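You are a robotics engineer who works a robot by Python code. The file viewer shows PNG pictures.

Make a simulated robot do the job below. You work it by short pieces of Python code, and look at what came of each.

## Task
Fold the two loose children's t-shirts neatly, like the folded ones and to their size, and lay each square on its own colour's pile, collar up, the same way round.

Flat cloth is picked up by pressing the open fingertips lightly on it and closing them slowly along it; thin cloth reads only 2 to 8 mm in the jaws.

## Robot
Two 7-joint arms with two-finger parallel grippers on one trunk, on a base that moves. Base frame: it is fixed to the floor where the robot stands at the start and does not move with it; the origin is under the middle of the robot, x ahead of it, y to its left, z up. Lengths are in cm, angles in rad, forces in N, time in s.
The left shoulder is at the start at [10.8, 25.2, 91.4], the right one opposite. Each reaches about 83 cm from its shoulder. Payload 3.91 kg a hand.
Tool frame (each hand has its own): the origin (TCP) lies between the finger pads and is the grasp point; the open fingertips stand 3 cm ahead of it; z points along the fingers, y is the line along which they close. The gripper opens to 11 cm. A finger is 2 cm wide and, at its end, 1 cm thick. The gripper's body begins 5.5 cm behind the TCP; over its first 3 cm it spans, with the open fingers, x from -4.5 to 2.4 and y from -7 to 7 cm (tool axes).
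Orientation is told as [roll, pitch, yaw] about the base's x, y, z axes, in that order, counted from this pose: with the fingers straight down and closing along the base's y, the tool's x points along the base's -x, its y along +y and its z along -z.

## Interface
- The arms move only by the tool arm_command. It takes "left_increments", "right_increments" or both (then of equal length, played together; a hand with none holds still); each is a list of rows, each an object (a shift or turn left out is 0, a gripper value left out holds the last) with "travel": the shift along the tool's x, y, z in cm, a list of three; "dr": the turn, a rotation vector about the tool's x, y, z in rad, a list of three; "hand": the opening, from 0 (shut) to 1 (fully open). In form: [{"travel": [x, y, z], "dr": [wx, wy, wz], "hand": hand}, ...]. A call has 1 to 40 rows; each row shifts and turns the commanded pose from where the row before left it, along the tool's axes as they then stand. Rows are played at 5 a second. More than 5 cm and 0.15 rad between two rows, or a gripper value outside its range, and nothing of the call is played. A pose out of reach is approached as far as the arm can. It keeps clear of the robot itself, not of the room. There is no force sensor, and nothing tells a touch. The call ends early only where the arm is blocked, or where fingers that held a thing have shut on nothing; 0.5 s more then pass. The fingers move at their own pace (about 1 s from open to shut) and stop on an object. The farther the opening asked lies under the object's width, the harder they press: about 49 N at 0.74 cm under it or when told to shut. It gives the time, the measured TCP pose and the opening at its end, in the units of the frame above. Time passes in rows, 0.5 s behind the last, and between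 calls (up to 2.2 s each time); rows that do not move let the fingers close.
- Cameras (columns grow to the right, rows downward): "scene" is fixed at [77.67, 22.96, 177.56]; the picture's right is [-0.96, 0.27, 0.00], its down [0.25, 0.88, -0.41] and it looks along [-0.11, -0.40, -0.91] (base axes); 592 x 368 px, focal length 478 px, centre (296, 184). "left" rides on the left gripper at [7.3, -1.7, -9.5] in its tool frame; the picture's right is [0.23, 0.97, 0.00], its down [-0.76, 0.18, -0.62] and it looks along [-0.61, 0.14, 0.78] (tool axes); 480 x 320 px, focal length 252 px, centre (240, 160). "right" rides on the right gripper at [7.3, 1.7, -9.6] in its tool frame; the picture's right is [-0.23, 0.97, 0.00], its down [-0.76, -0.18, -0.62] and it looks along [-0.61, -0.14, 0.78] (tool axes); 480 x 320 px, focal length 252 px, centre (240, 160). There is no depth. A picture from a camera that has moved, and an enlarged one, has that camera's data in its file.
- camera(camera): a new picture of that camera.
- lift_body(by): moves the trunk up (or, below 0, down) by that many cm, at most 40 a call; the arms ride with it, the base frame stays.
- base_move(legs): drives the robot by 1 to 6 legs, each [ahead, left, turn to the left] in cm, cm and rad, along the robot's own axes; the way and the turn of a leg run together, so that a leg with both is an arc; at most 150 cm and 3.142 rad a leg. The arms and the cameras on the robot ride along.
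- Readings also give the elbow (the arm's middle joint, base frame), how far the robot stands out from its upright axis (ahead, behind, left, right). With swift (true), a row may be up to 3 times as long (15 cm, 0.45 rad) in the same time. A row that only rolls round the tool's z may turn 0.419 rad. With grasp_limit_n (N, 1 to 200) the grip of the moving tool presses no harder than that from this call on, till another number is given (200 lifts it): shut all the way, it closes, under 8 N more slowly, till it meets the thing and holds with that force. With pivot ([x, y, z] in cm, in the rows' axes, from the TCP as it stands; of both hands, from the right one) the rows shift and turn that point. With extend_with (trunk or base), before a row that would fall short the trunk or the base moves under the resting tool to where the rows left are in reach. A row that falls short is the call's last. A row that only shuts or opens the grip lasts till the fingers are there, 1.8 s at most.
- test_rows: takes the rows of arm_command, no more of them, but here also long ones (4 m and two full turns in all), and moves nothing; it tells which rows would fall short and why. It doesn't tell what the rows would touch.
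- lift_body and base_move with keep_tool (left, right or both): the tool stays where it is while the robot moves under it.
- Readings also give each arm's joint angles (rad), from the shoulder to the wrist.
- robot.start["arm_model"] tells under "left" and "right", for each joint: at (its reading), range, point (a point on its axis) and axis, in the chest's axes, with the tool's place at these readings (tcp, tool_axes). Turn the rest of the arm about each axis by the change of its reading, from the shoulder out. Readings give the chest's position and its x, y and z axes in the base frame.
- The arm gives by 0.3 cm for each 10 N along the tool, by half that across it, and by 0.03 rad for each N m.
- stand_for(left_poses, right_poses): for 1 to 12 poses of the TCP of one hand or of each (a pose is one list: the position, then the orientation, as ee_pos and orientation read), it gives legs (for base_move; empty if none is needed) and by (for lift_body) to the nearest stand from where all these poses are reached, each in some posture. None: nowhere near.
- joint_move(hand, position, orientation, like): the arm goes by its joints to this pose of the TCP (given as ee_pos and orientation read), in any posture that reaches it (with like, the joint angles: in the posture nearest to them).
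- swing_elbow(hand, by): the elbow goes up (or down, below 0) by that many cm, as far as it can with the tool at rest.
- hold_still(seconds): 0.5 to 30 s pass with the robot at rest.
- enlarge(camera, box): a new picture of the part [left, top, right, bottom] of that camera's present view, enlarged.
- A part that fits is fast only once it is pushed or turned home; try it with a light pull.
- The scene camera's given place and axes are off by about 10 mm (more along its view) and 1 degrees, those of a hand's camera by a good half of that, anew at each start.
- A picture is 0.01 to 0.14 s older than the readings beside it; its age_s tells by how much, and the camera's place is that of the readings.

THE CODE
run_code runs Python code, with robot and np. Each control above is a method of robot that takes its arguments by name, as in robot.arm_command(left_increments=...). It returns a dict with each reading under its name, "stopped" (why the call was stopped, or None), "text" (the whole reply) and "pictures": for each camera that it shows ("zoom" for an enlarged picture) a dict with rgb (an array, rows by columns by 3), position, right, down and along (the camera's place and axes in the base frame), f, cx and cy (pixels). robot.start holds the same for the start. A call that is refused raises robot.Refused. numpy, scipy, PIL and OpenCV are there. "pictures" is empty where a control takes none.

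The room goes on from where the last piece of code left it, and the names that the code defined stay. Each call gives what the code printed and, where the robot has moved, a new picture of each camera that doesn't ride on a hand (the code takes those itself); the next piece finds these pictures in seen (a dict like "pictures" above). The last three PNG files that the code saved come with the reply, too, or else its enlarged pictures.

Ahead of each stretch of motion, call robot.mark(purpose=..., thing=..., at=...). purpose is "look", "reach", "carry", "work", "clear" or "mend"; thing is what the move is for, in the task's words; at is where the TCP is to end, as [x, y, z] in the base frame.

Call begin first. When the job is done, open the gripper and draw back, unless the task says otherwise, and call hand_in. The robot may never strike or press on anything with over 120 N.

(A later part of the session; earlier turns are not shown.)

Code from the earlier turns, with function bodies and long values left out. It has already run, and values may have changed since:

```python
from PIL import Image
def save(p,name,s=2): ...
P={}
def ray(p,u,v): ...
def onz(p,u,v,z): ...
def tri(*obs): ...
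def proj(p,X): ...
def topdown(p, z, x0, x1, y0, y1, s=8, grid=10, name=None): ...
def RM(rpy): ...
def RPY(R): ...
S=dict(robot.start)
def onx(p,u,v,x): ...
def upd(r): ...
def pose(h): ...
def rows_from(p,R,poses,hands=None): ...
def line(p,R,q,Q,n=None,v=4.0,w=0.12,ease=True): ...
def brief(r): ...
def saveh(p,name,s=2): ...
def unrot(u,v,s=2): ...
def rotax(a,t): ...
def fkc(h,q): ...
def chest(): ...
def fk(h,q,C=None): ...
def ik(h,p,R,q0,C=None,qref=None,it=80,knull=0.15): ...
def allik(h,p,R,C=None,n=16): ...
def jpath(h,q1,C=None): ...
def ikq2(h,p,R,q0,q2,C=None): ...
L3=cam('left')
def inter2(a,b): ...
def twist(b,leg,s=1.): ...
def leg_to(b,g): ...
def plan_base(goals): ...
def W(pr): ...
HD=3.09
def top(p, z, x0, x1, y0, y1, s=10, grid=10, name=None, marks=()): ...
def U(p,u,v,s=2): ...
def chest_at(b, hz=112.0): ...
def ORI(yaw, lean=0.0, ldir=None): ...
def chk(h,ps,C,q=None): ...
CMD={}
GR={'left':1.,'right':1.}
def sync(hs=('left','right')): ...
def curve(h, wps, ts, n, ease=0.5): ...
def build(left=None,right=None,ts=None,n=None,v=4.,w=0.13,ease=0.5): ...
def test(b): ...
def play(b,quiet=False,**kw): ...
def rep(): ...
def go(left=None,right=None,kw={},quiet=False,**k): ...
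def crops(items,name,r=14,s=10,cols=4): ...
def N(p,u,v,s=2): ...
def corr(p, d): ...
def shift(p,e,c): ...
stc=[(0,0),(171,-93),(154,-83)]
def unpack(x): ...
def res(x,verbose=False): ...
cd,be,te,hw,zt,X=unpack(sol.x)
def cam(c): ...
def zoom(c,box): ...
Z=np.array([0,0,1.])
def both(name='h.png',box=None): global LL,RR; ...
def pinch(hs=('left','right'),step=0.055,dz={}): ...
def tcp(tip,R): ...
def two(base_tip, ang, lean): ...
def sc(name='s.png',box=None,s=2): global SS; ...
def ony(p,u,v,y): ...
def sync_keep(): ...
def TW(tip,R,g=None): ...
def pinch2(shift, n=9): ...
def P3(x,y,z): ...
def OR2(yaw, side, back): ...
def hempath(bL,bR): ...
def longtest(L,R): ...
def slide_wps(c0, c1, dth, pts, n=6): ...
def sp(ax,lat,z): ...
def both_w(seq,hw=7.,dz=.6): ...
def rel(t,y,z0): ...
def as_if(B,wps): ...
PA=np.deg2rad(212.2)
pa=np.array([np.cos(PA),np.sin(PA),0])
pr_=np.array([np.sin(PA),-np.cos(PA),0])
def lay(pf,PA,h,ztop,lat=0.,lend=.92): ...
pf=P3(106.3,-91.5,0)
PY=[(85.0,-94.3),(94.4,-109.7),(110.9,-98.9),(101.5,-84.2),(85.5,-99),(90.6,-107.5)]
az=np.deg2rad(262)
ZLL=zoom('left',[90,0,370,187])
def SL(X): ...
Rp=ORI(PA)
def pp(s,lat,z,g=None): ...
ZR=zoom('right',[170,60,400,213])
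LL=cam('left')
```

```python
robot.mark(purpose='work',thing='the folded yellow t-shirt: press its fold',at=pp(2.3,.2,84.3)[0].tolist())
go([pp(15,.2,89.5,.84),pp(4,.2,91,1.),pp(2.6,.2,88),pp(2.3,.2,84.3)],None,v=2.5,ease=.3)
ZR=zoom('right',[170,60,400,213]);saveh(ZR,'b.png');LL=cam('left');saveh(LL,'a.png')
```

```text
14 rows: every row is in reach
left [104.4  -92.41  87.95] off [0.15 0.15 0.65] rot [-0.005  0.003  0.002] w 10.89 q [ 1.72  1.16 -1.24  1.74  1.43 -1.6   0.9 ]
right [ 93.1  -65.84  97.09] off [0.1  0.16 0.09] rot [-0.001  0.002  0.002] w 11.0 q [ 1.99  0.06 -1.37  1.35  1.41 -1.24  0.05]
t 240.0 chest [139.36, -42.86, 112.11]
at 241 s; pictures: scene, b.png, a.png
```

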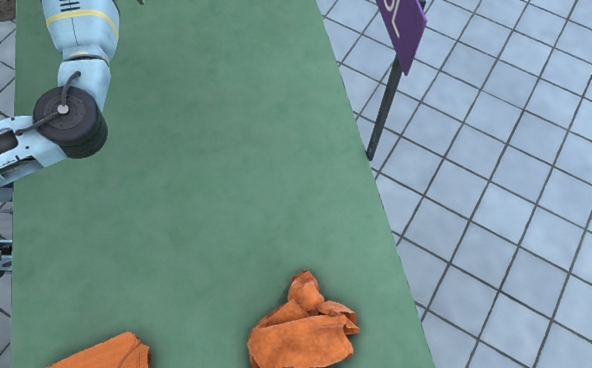

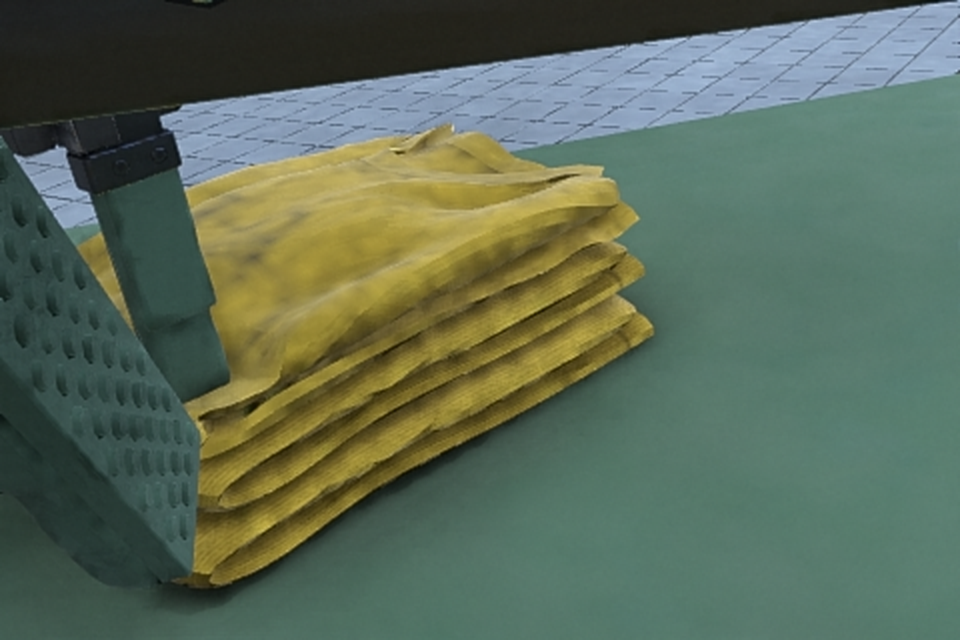

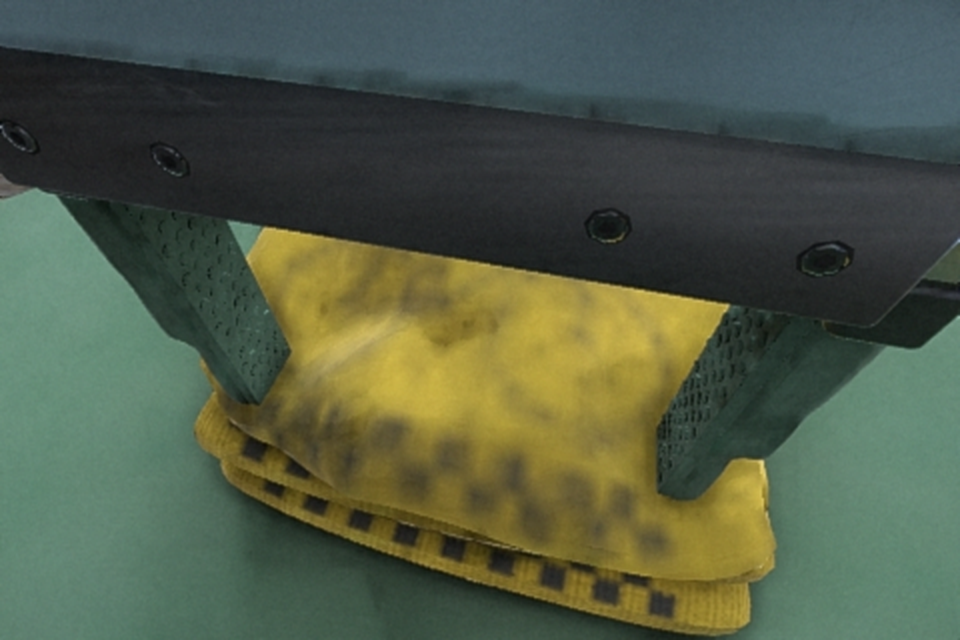

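```python
robot.mark(purpose='clear',thing='the folded yellow t-shirt on its pile',at=pp(3,.2,101)[0].tolist())
go([pp(2.4,.2,90),pp(3,.2,101)],None,v=3.5)
ZR=zoom('right',[170,60,400,213]);saveh(ZR,'b.png');LL=cam('left');saveh(LL,'a.png')
top(LL,86,78,118,-118,-76,18,5,name='t1.png',marks=PY);
```

```text
6 rows: every row is in reach
left [103.85 -92.83 103.99] off [ 0.2   0.1  -0.01] rot [0.    0.    0.002] w 10.89 q [ 2.05  1.1  -1.19  1.65  1.59 -1.94  0.9 ]
right [ 93.05 -65.93  97.04] off [0.05 0.07 0.04] rot [0.001 0.002 0.002] w 11.0 q [ 1.99  0.06 -1.37  1.35  1.41 -1.24  0.05]
t 243.3 chest [139.29, -42.95, 112.1]
at 243 s; pictures: scene, b.png, a.png, t1.png
```

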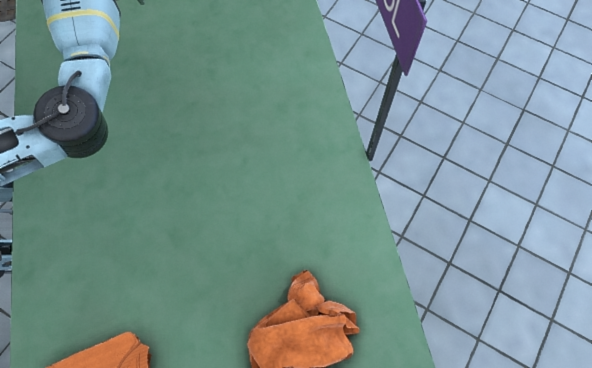

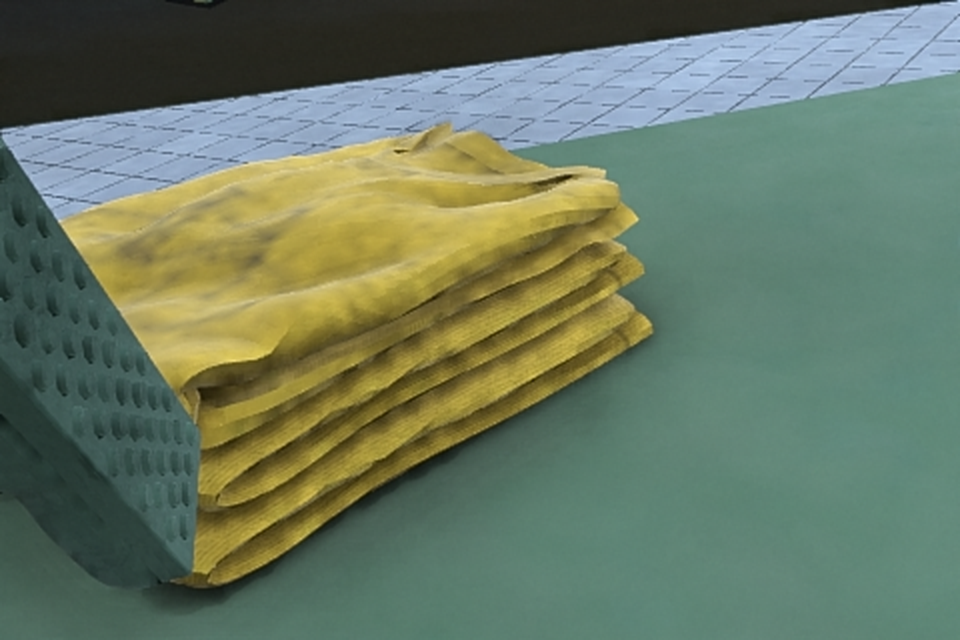

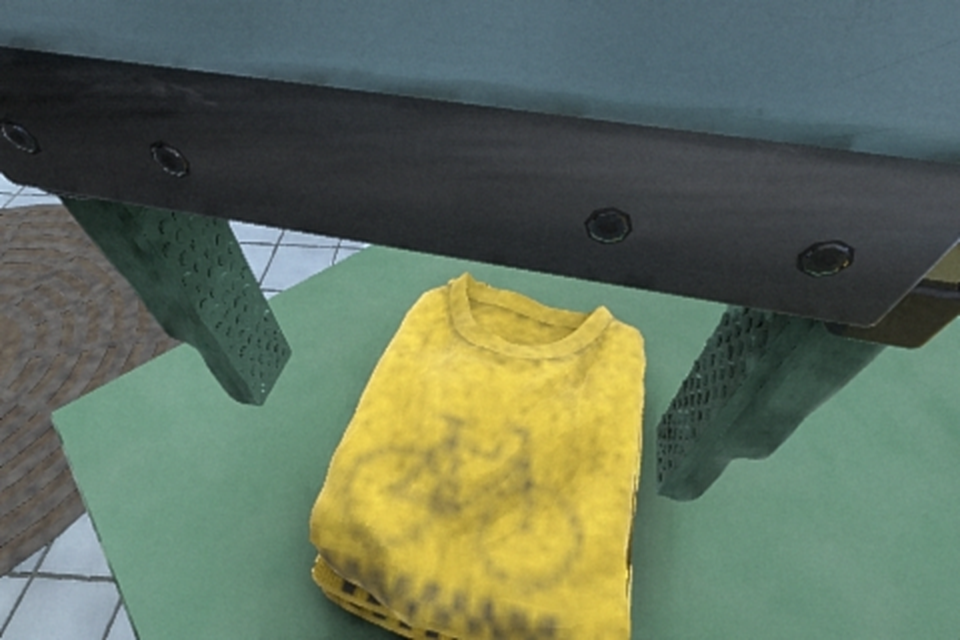

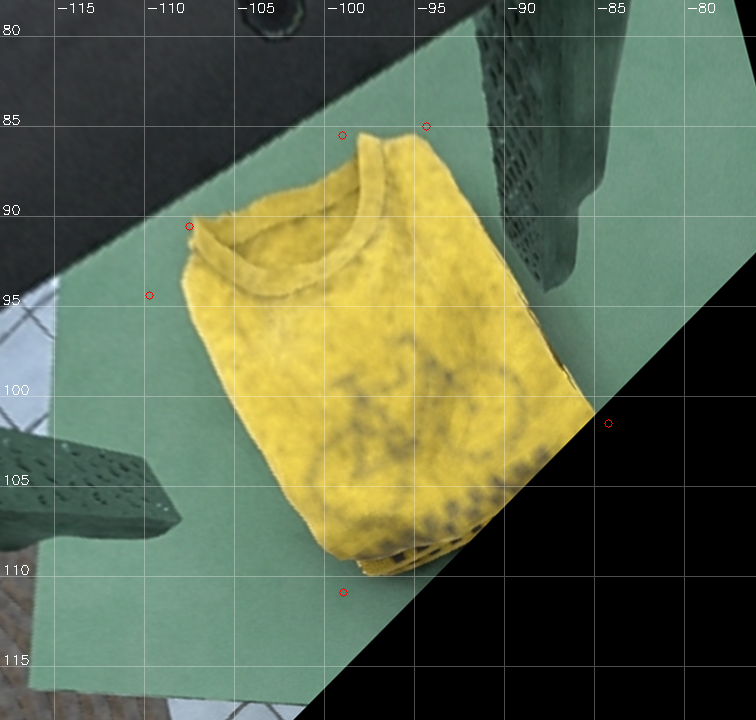

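```python
SH=zoom('scene',[220,264,388,368]);save(SH,'s.png',2)
def crop(p,box,s,rot=True):
    im=Image.fromarray(p['rgb'].astype(np.uint8))
    if rot: im=im.rotate(180)
    im=im.crop(box);return im.resize((im.width*s,im.height*s),Image.LANCZOS)
crop(P['left'],(155,105,285,185),8).save('a.png');crop(L3,(345,220,445,290),9).save('b.png')
```

```text
at 243 s; pictures: s.png, a.png, b.png
```

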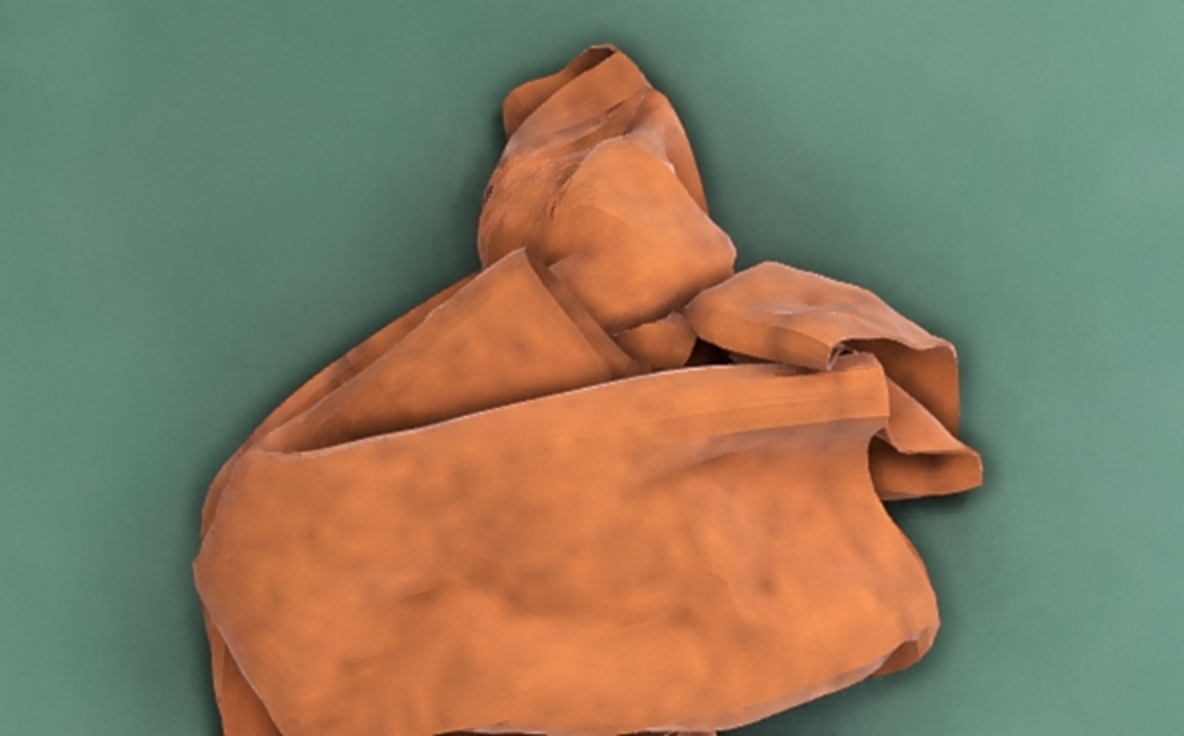

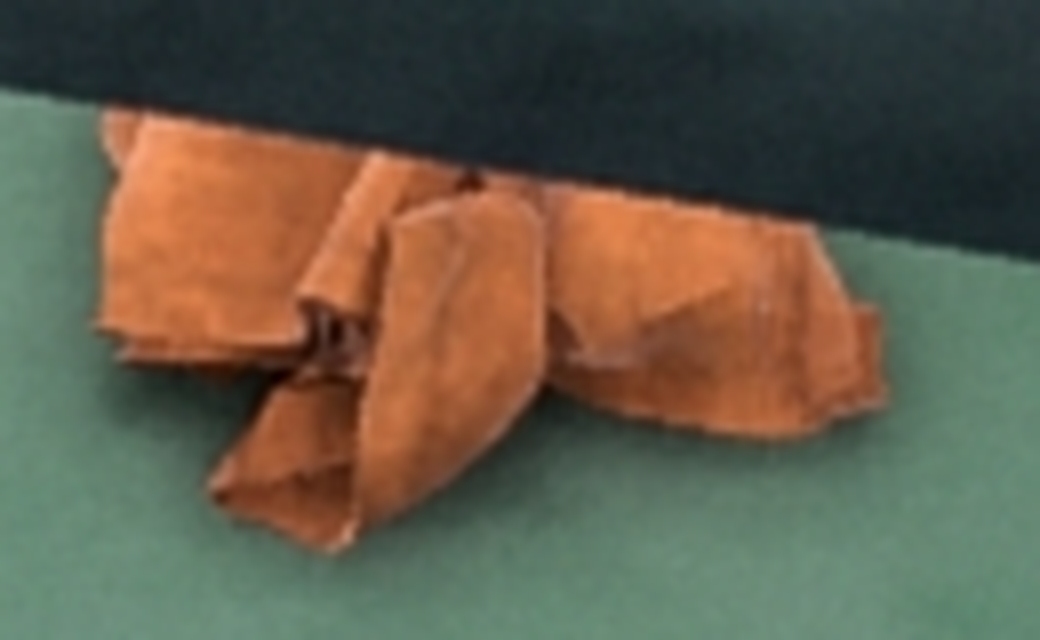

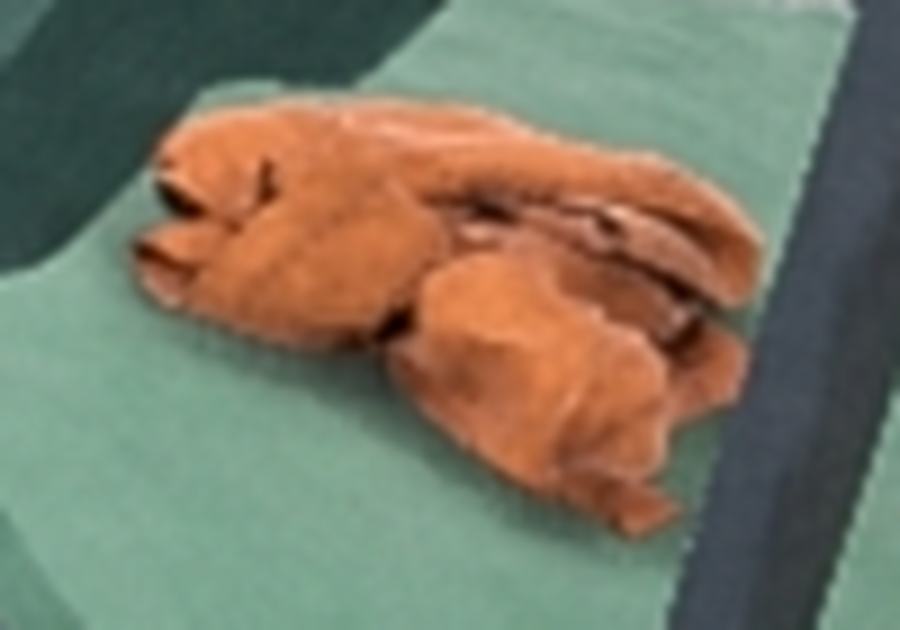

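```python
hd=S['robot x, y, heading'][2]
robot.mark(purpose='reach',thing='the orange t-shirt',at=[88,12,104])
r=go([(W([50,14,103]),ORI(hd-.5,.25,hd-.5))],[(W([50,-14,104]),ORI(hd,.2,hd),1.)],v=4)
if r:
    r=upd(robot.base_move(legs=[leg_to(np.array(S['robot x, y, heading']),[139,-3,HD])]));sync();brief(r)
LL=cam('left');RR=cam('right');saveh(LL,'a.png');saveh(RR,'b.png')
```

```text
12 rows: every row is in reach
left [ 98.89 -65.98 103.03] off [0.14 0.15 0.03] rot [0.003 0.002 0.003] w 10.89 q [ 2.04  0.65 -1.2   1.95  1.49 -1.72  0.77]
right [ 92.79 -38.69 104.04] off [0.06 0.09 0.04] rot [-0.003  0.001  0.004] w 11.0 q [ 2.16  0.62 -1.32  1.91  1.54 -1.77  1.27]
t 246.7 chest [139.24, -42.95, 112.06]
t 250.7 stopped None
  left [88.54, -16.2, 103.02] [-0.002, -0.253, 2.6] w 10.89 q [2.035, 0.654, -1.197, 1.953, 1.491, -1.726, 0.766] elb [101.78, -46.2, 111.11]
  right [89.73, 11.77, 104.04] [0.003, -0.203, 3.101] w 11.0 q [2.161, 0.62, -1.319, 1.908, 1.541, -1.77, 1.269] elb [105.1, 39.19, 114.31]
  base [138.72, -4.8, 3.095] chest [133.5, -4.39, 112.08] [-0.8742, 0.0391, -0.484] trunk [-37.5, 13.9] out [54.0, 30.0, 51.0, 49.0]
at 251 s; pictures: scene, a.png, b.png
```

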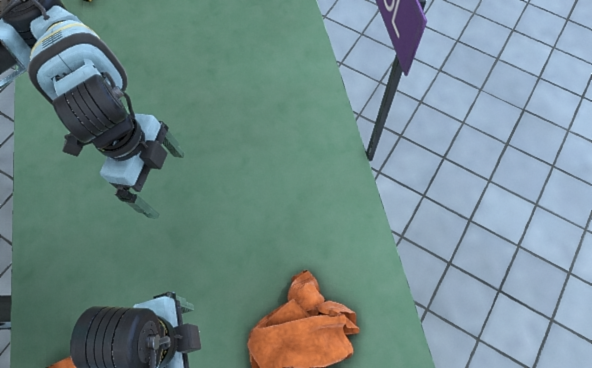

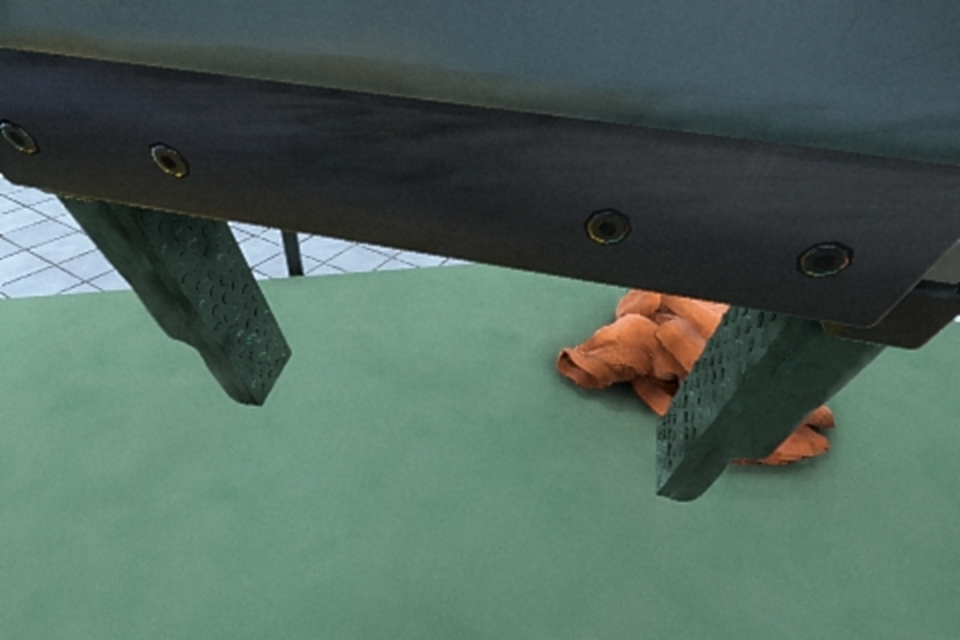

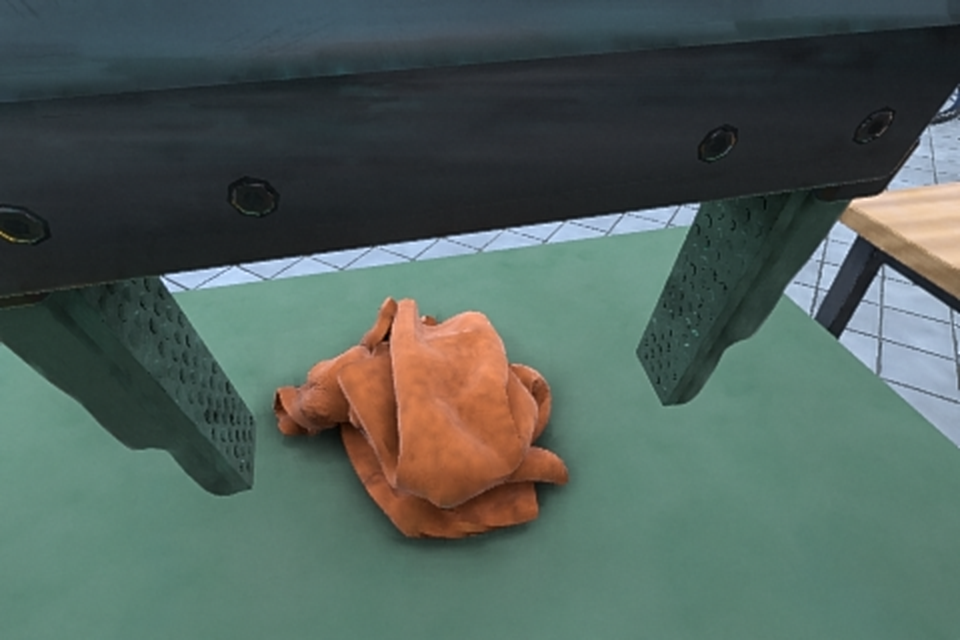

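```python
ZR=zoom('right',[170,42,370,175]);saveh(ZR,'b.png',3);ZLL=zoom('left',[55,80,215,187]);saveh(ZLL,'a.png',3)
SH=zoom('scene',[280,280,380,342]);save(SH,'s.png',2)
```

```text
at 251 s; pictures: b.png, a.png, s.png
```

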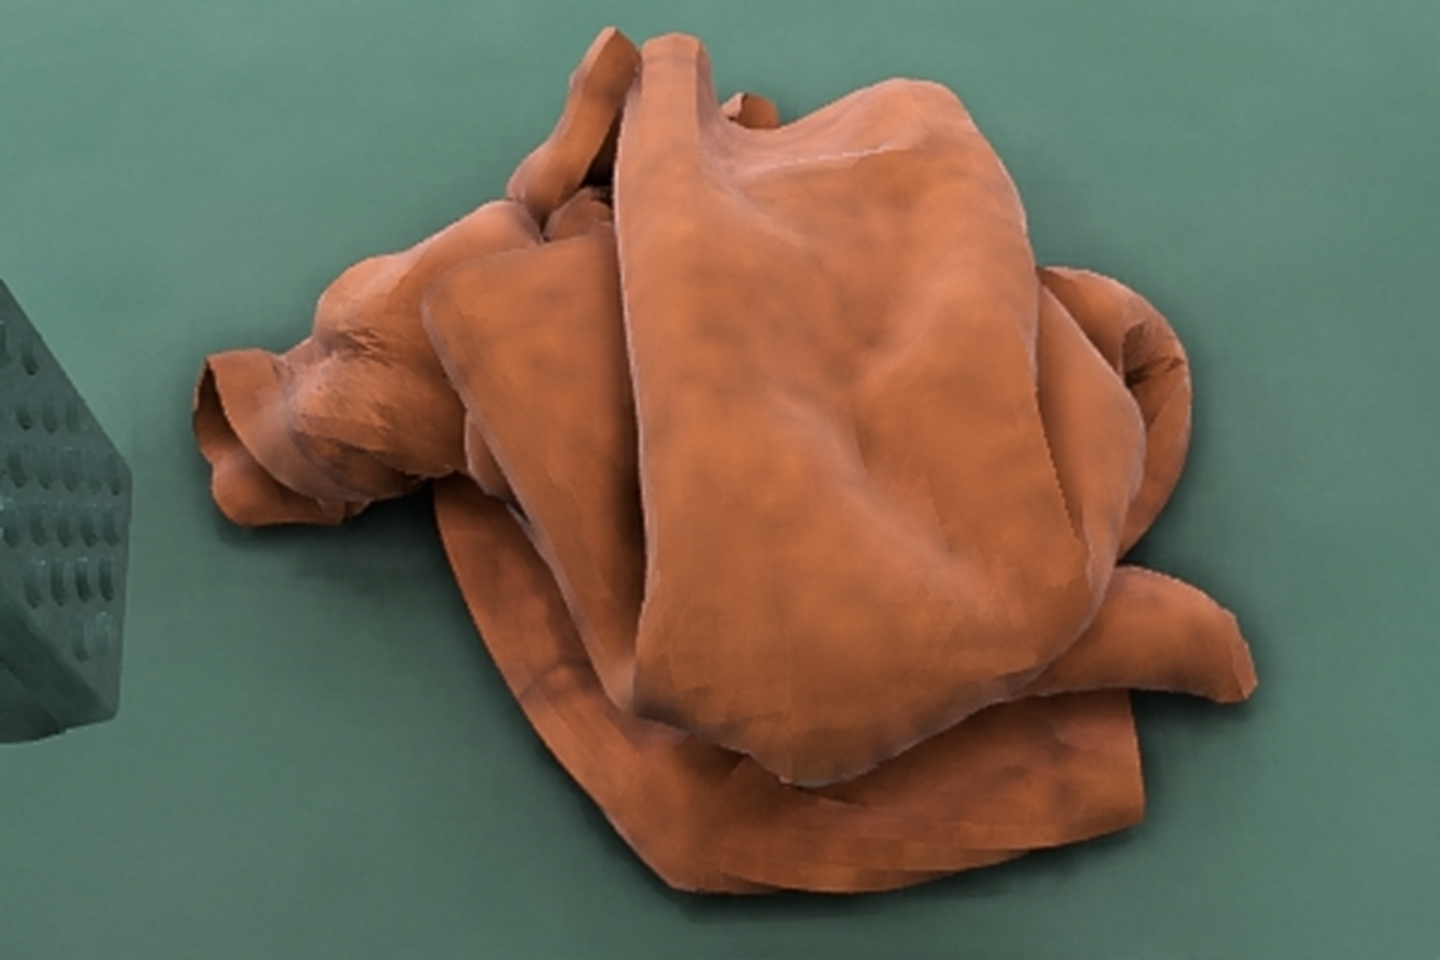

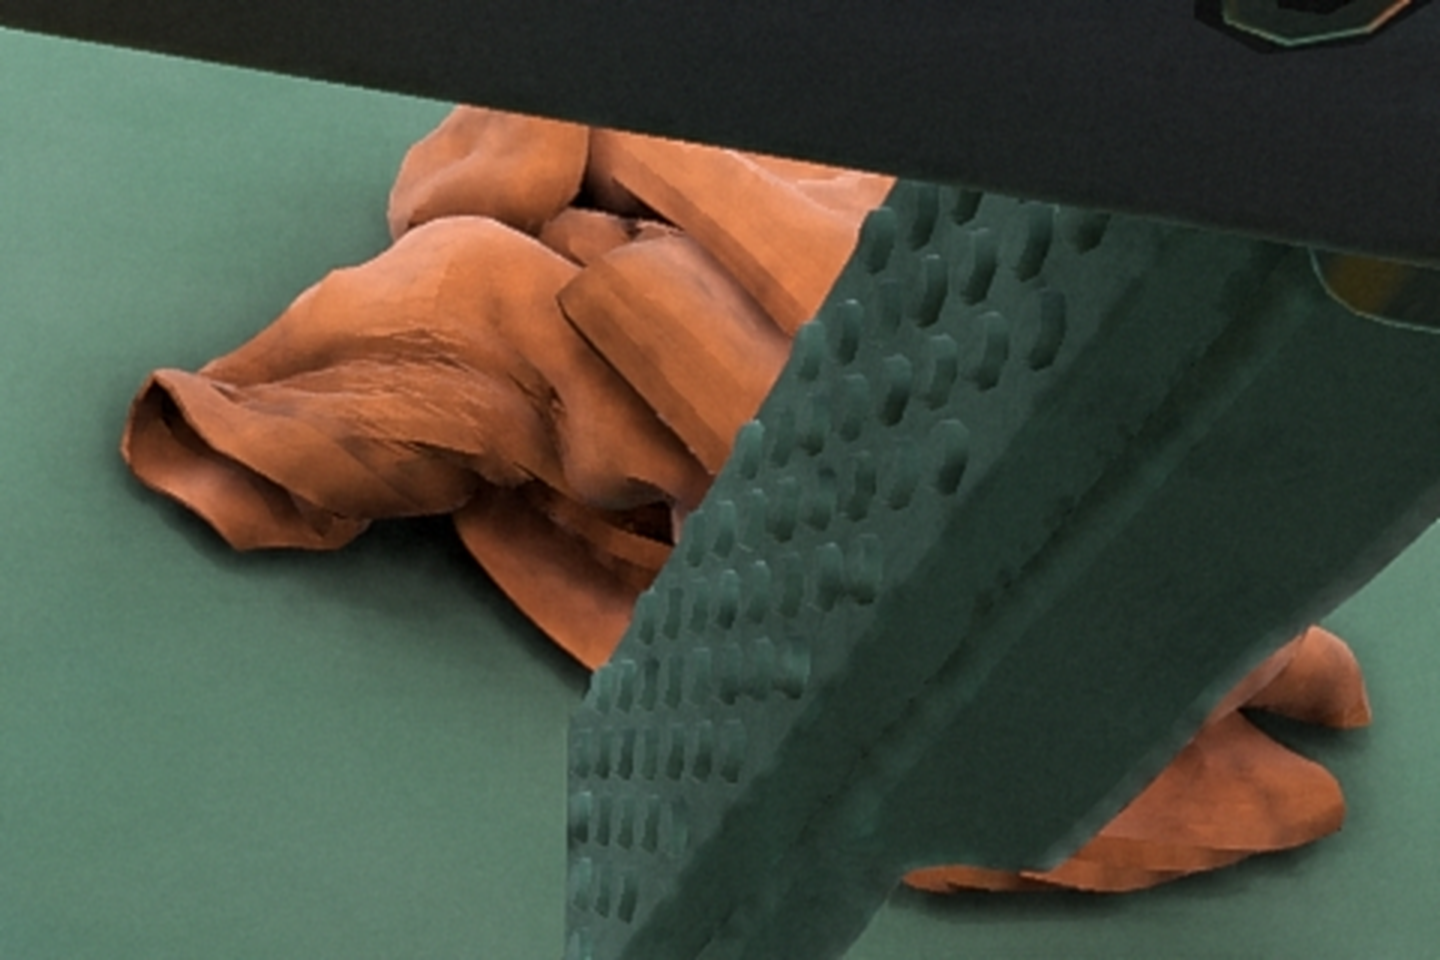

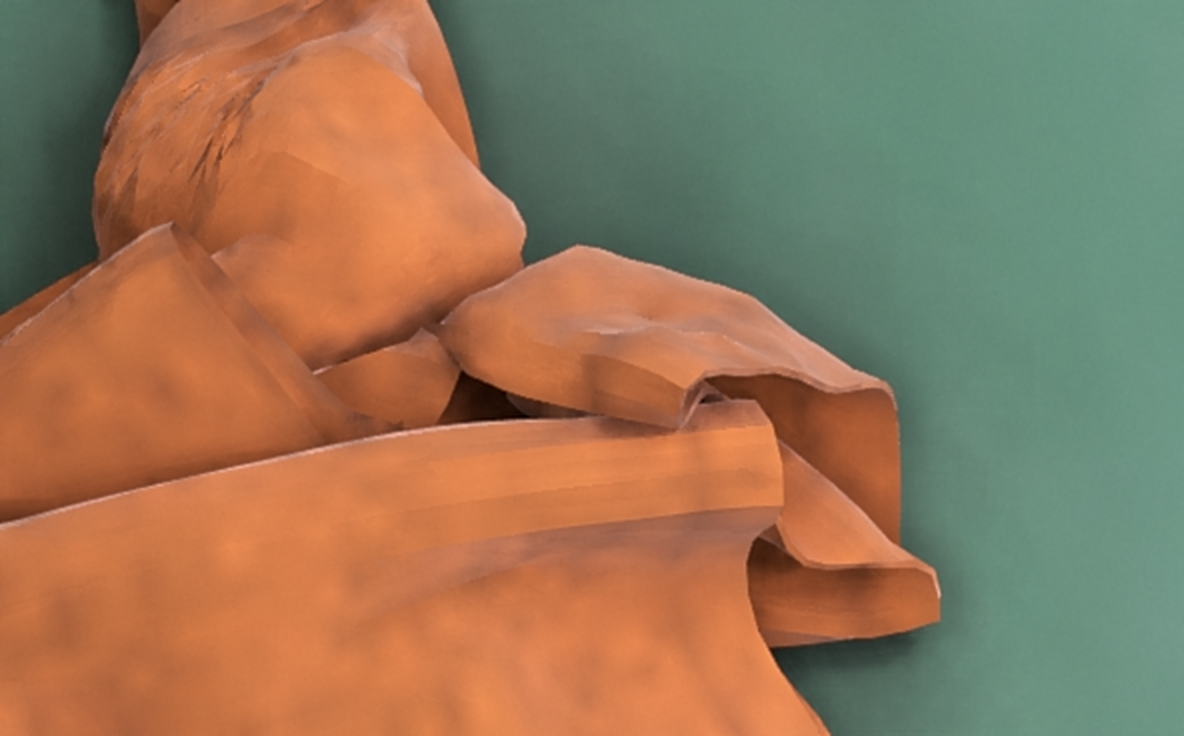

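```python
SH1=zoom('scene',[220,264,388,368]);PL0=shift(corr(P['left'],cd['L0']),be[0],stc[0])
def C0(u,v): return (PL0,480-(155+u/8),320-(105+v/8))
print('roll end',tri(U(ZR,668,35,3),N(SH,770,440)),tri(N(SH,780,480),C0(302,298)))
print('top corner',tri(N(SH1,935,640),C0(98,326)),'lower corner',tri(N(SH1,890,674),C0(118,358)))
print('flap tip',tri(U(ZR,612,28,3),N(SH,685,392)))
print('fold apex',tri(U(ZR,425,300,3),N(SH,170,224),U(ZLL,557,297,3)))
print('collar tip',tri(U(ZR,210,356,3),N(SH1,612,45),U(ZLL,157,370,3)))
print('near fold',tri(U(ZR,638,710,3),N(SH1,250,452)))
print('tail',onz(*U(ZR,1255,690,3),81).round(1),'bottom',onz(*U(ZR,1143,820,3),81).round(1),onz(*U(ZR,675,888,3),80.5).round(1))
a=top(SH1,85,58,92,-4,30,20,5);b_=top(ZR,85,58,92,-4,30,20,5);Image.fromarray(np.hstack([a,b_])).save('t1.png')
```

```text
roll end (array([63.7 , 12.13, 86.25]), [0.04, 0.04]) (array([63.59, 12.53, 84.8 ]), [0.13, 0.13])
top corner (array([64.01, 18.3 , 81.86]), [0.28, 0.28]) lower corner (array([65.08, 18.74, 79.45]), [0.21, 0.21])
flap tip (array([64.9 , 11.05, 87.57]), [0.22, 0.22])
fold apex (array([71.53,  6.24, 86.33]), [0.38, 0.23, 0.29])
collar tip (array([67.36,  0.86, 82.21]), [0.24, 0.07, 0.2])
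near fold (array([79.99,  9.04, 84.51]), [0.06, 0.06])
tail [80.5 20.3 81. ] bottom [82.4 17.3 81. ] [81.1  9.  80.5]
at 251 s; pictures: t1.png
```

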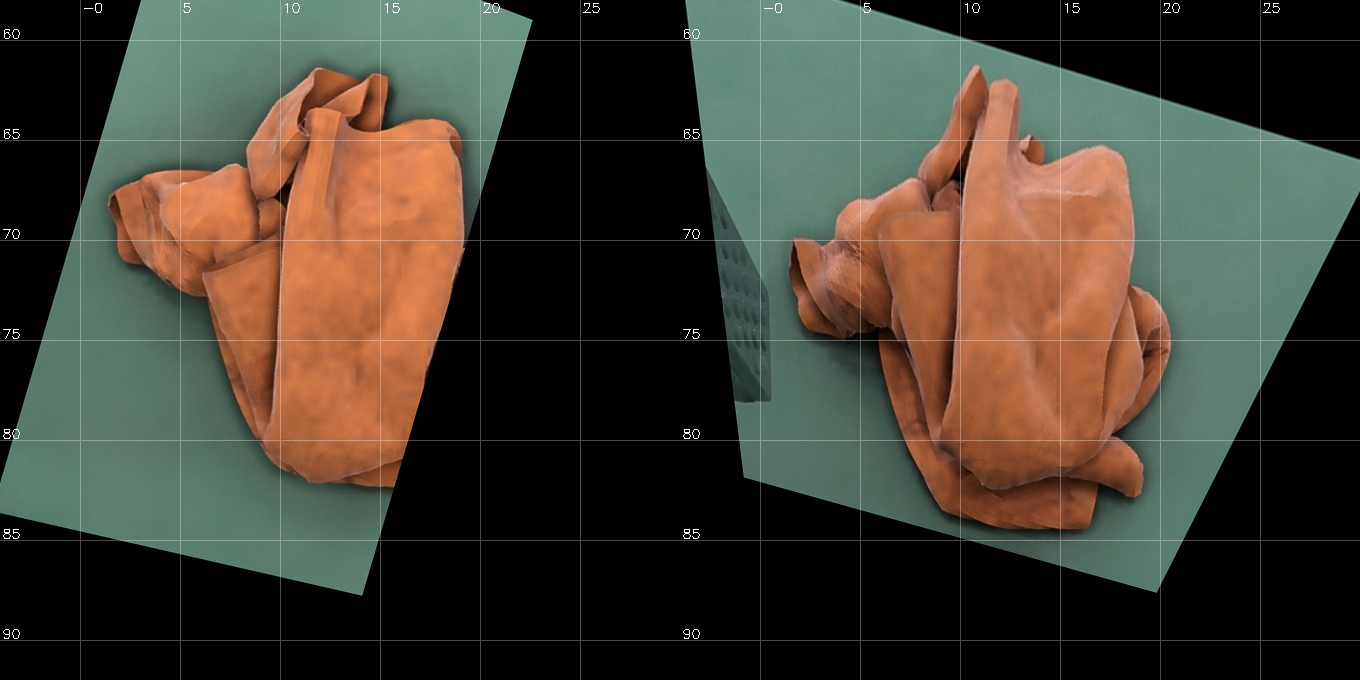

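```python
print('bump',tri(U(ZR,590,192,3),N(SH,425,332),U(ZLL,650,225,3)))
az=np.deg2rad(171);Rq=ORI(az,.42,az)
tip0=P3(67.6,11.6,84.3)
robot.mark(purpose='reach',thing='the orange t-shirt: the hem on top of the heap',at=tcp(tip0,Rq).tolist())
go([(P3(84,-12,99),ORI(np.deg2rad(128),.3,np.deg2rad(128)))],[TW(tip0-7*Rq[:,2],Rq,.33)],v=3.5)
ZR=zoom('right',[120,10,380,183]);saveh(ZR,'b.png',2);ZLL=zoom('left',[120,40,340,187]);saveh(ZLL,'a.png',2)
```

```text
bump (array([68.77,  9.54, 85.88]), [0.41, 0.67, 0.86])
8 rows: every row is in reach
left [ 84.05 -11.93  99.04] off [0.05 0.07 0.04] rot [ 0.002  0.001 -0.   ] w 10.89 q [ 1.95  0.55 -1.23  1.76  1.42 -1.58  0.31]
right [71.64 11.02 93.35] off [ 0.01  0.06 -0.08] rot [ 0.002 -0.001 -0.003] w 3.59 q [ 2.    0.36 -1.46  1.29  1.12 -1.42  1.05]
t 252.7 chest [133.52, -4.28, 112.13]
at 253 s; pictures: scene, b.png, a.png
```

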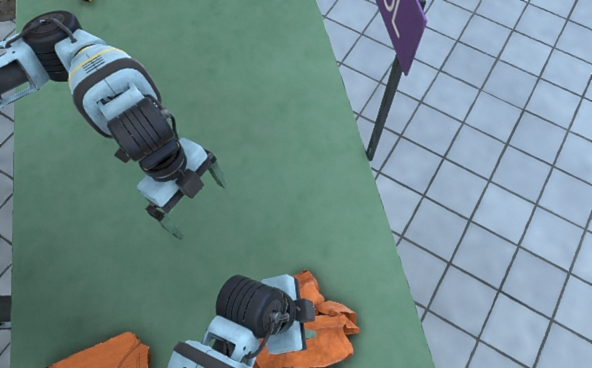

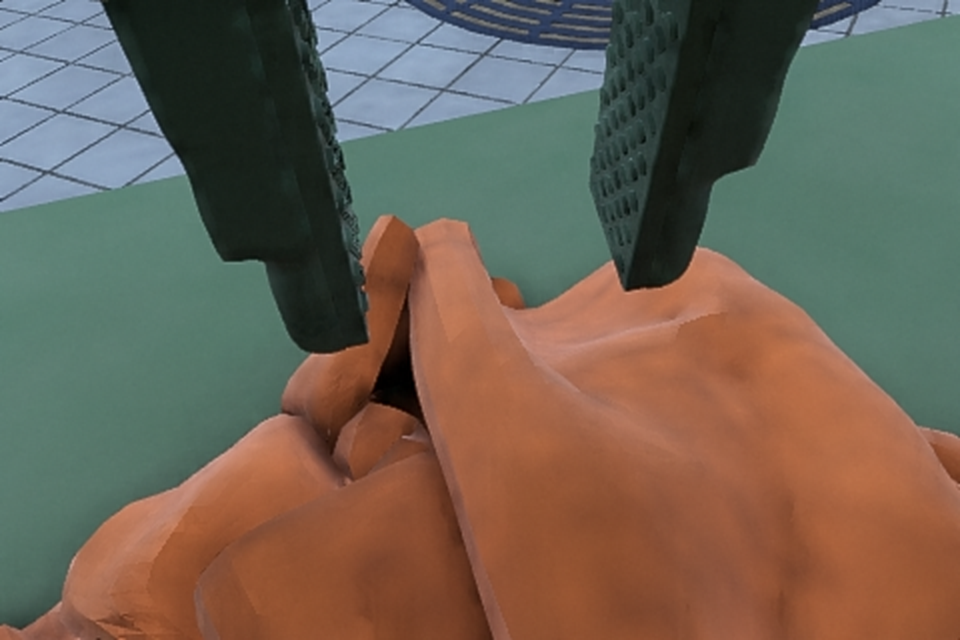

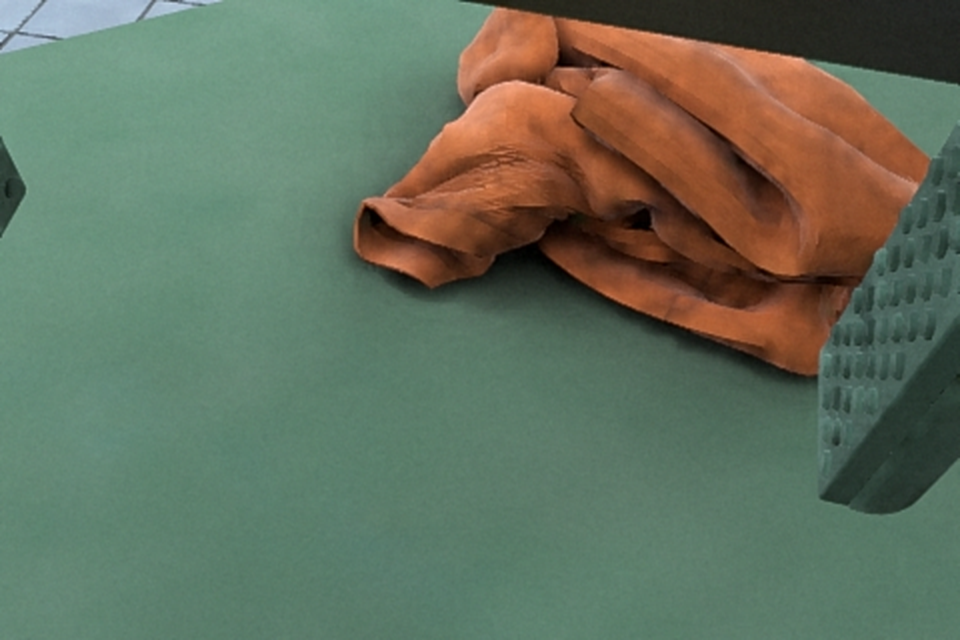

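```python
tip0=P3(67.3,12.1,84.5)
go(None,[TW(tip0-3*Rq[:,2],Rq,.33),TW(tip0,Rq)],ts=[.5,1],n=6)
ZR=zoom('right',[120,10,380,183]);saveh(ZR,'b.png',2);ZLL=zoom('left',[120,40,340,187]);saveh(ZLL,'a.png',2)
```

```text
6 rows: every row is in reach
left [ 84.03 -11.95  99.02] off [0.03 0.05 0.02] rot [0.    0.003 0.003] w 10.89 q [ 1.96  0.55 -1.23  1.76  1.42 -1.58  0.31]
right [68.52 12.05 87.25] off [0.01 0.14 0.01] rot [-0.002 -0.001 -0.003] w 3.59 q [ 1.93  0.3  -1.5   1.08  1.09 -1.27  0.96]
t 254.3 chest [133.5, -4.29, 111.99]
at 254 s; pictures: scene, b.png, a.png
```

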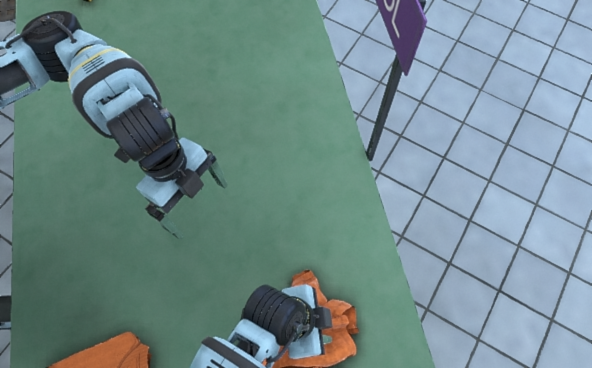

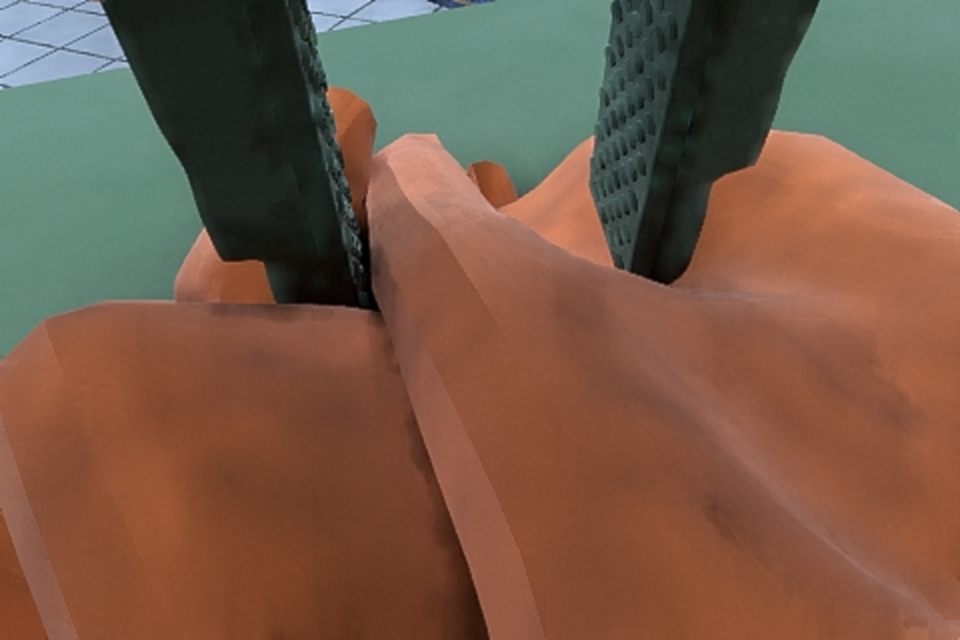

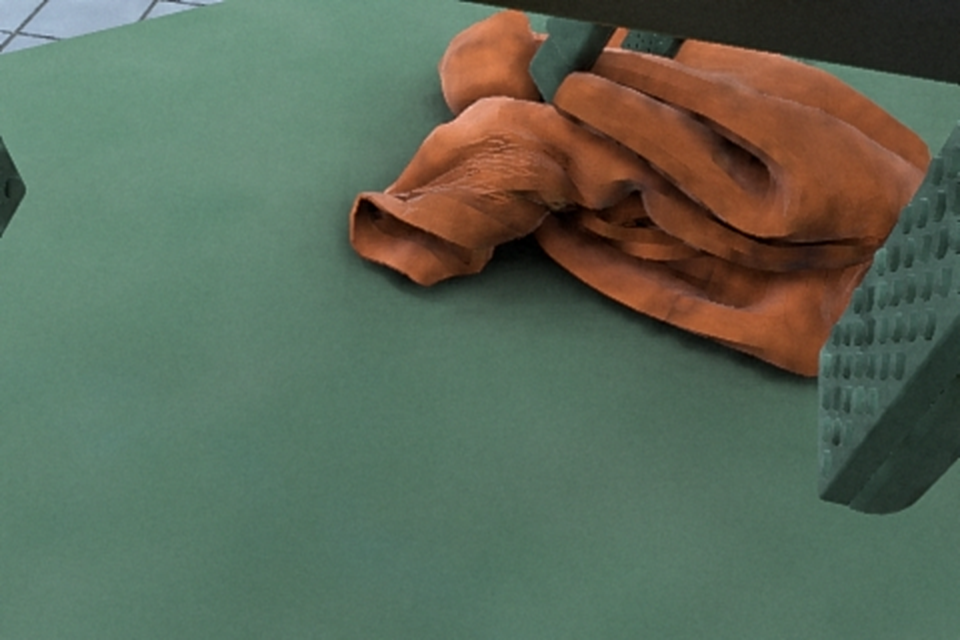

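```python
robot.mark(purpose='work',thing='the orange t-shirt: lift it to shake out the heap',at=[84,0,121])
p,R=CMD['right']
if GR['right']>.2:
    go(None,[(p,R,.15),(p,R,0.)],ts=[.6,1],n=4,ease=0)
azL=np.deg2rad(108)
if S['right_gripper_width']>.15:
    go([(P3(92,-30,103),ORI(np.deg2rad(118),.5,np.deg2rad(118))),(P3(98,-43,108),ORI(azL,.8,azL))],[TW(P3(72,10,97),ORI(az,.42,az)),TW(P3(82,1,118),ORI(az,.5,az))],v=3.5)
LL=cam('left');saveh(LL,'a.png');sc(box=[130,170,400,368])
```

```text
4 rows: every row is in reach
left [ 84.03 -11.95  99.03] off [0.03 0.05 0.03] rot [0.    0.003 0.003] w 10.89 q [ 1.96  0.55 -1.23  1.76  1.42 -1.58  0.31]
right [68.55 12.03 87.19] off [ 0.04  0.12 -0.05] rot [-0.002 -0.001 -0.003] w 0.36 q [ 1.93  0.3  -1.5   1.08  1.09 -1.27  0.96]
t 255.8 chest [133.51, -4.28, 111.99]
15 rows: every row is in reach
left [ 98.05 -42.93 108.02] off [0.05 0.07 0.02] rot [0.    0.002 0.   ] w 10.89 q [ 1.74  1.74 -0.96  1.98  2.37 -1.31 -0.94]
right [ 83.44   0.91 120.6 ] off [ 0.02  0.13 -0.03] rot [ 0.001 -0.003  0.001] w 0.36 q [ 2.54  0.2  -1.4   1.4   1.49 -1.78  1.28]
t 259.6 chest [133.54, -4.28, 112.08]
at 261 s; pictures: scene, a.png, s.png
```

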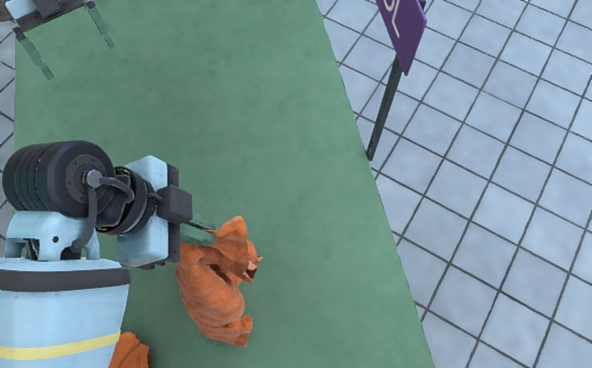

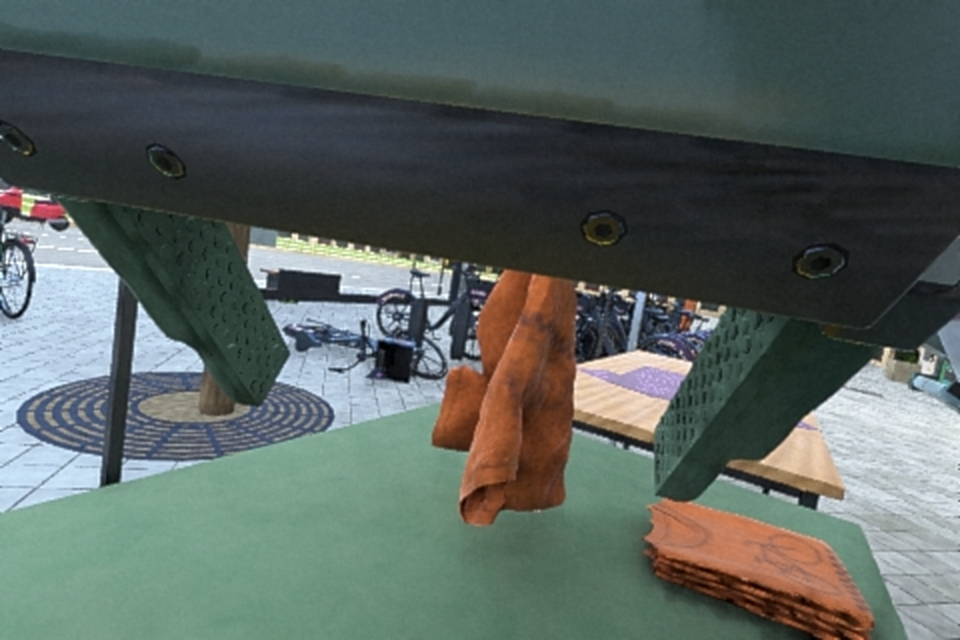

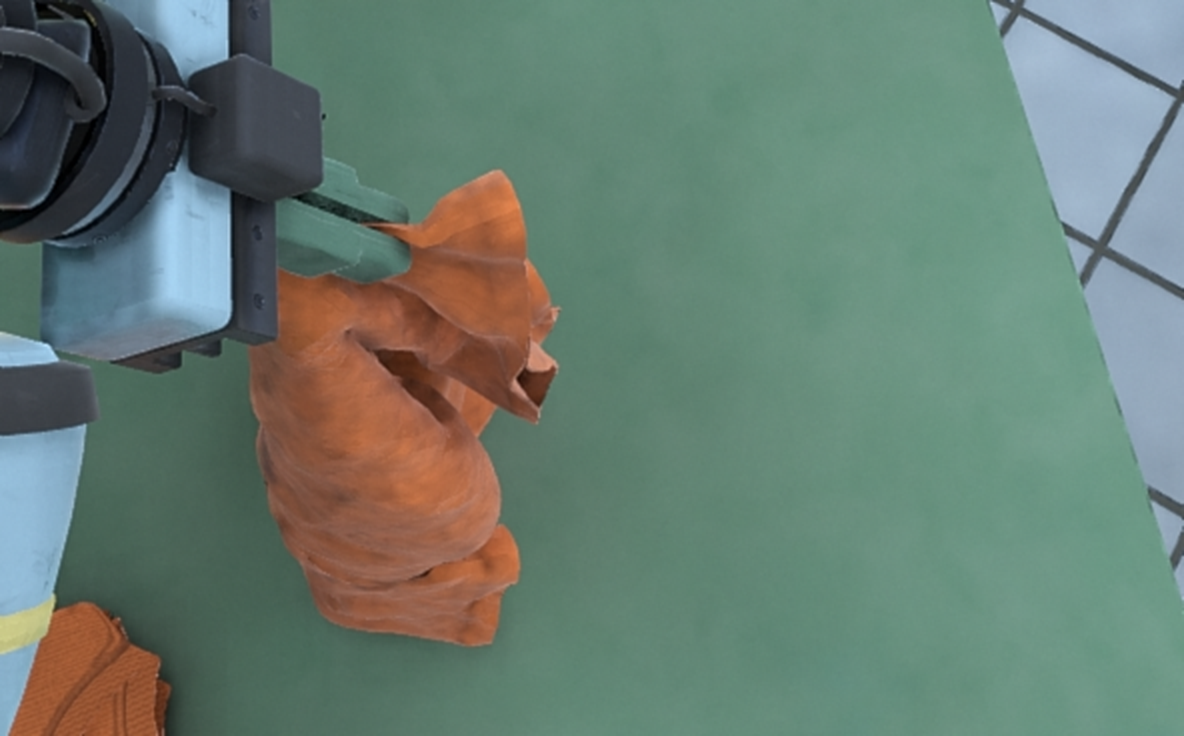

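```python
ZLL=zoom('left',[130,45,350,192]);saveh(ZLL,'a.png',3);RR=cam('right');saveh(RR,'b.png');sc(box=[160,205,290,355])
```

```text
at 263 s; pictures: a.png, b.png, s.png
```

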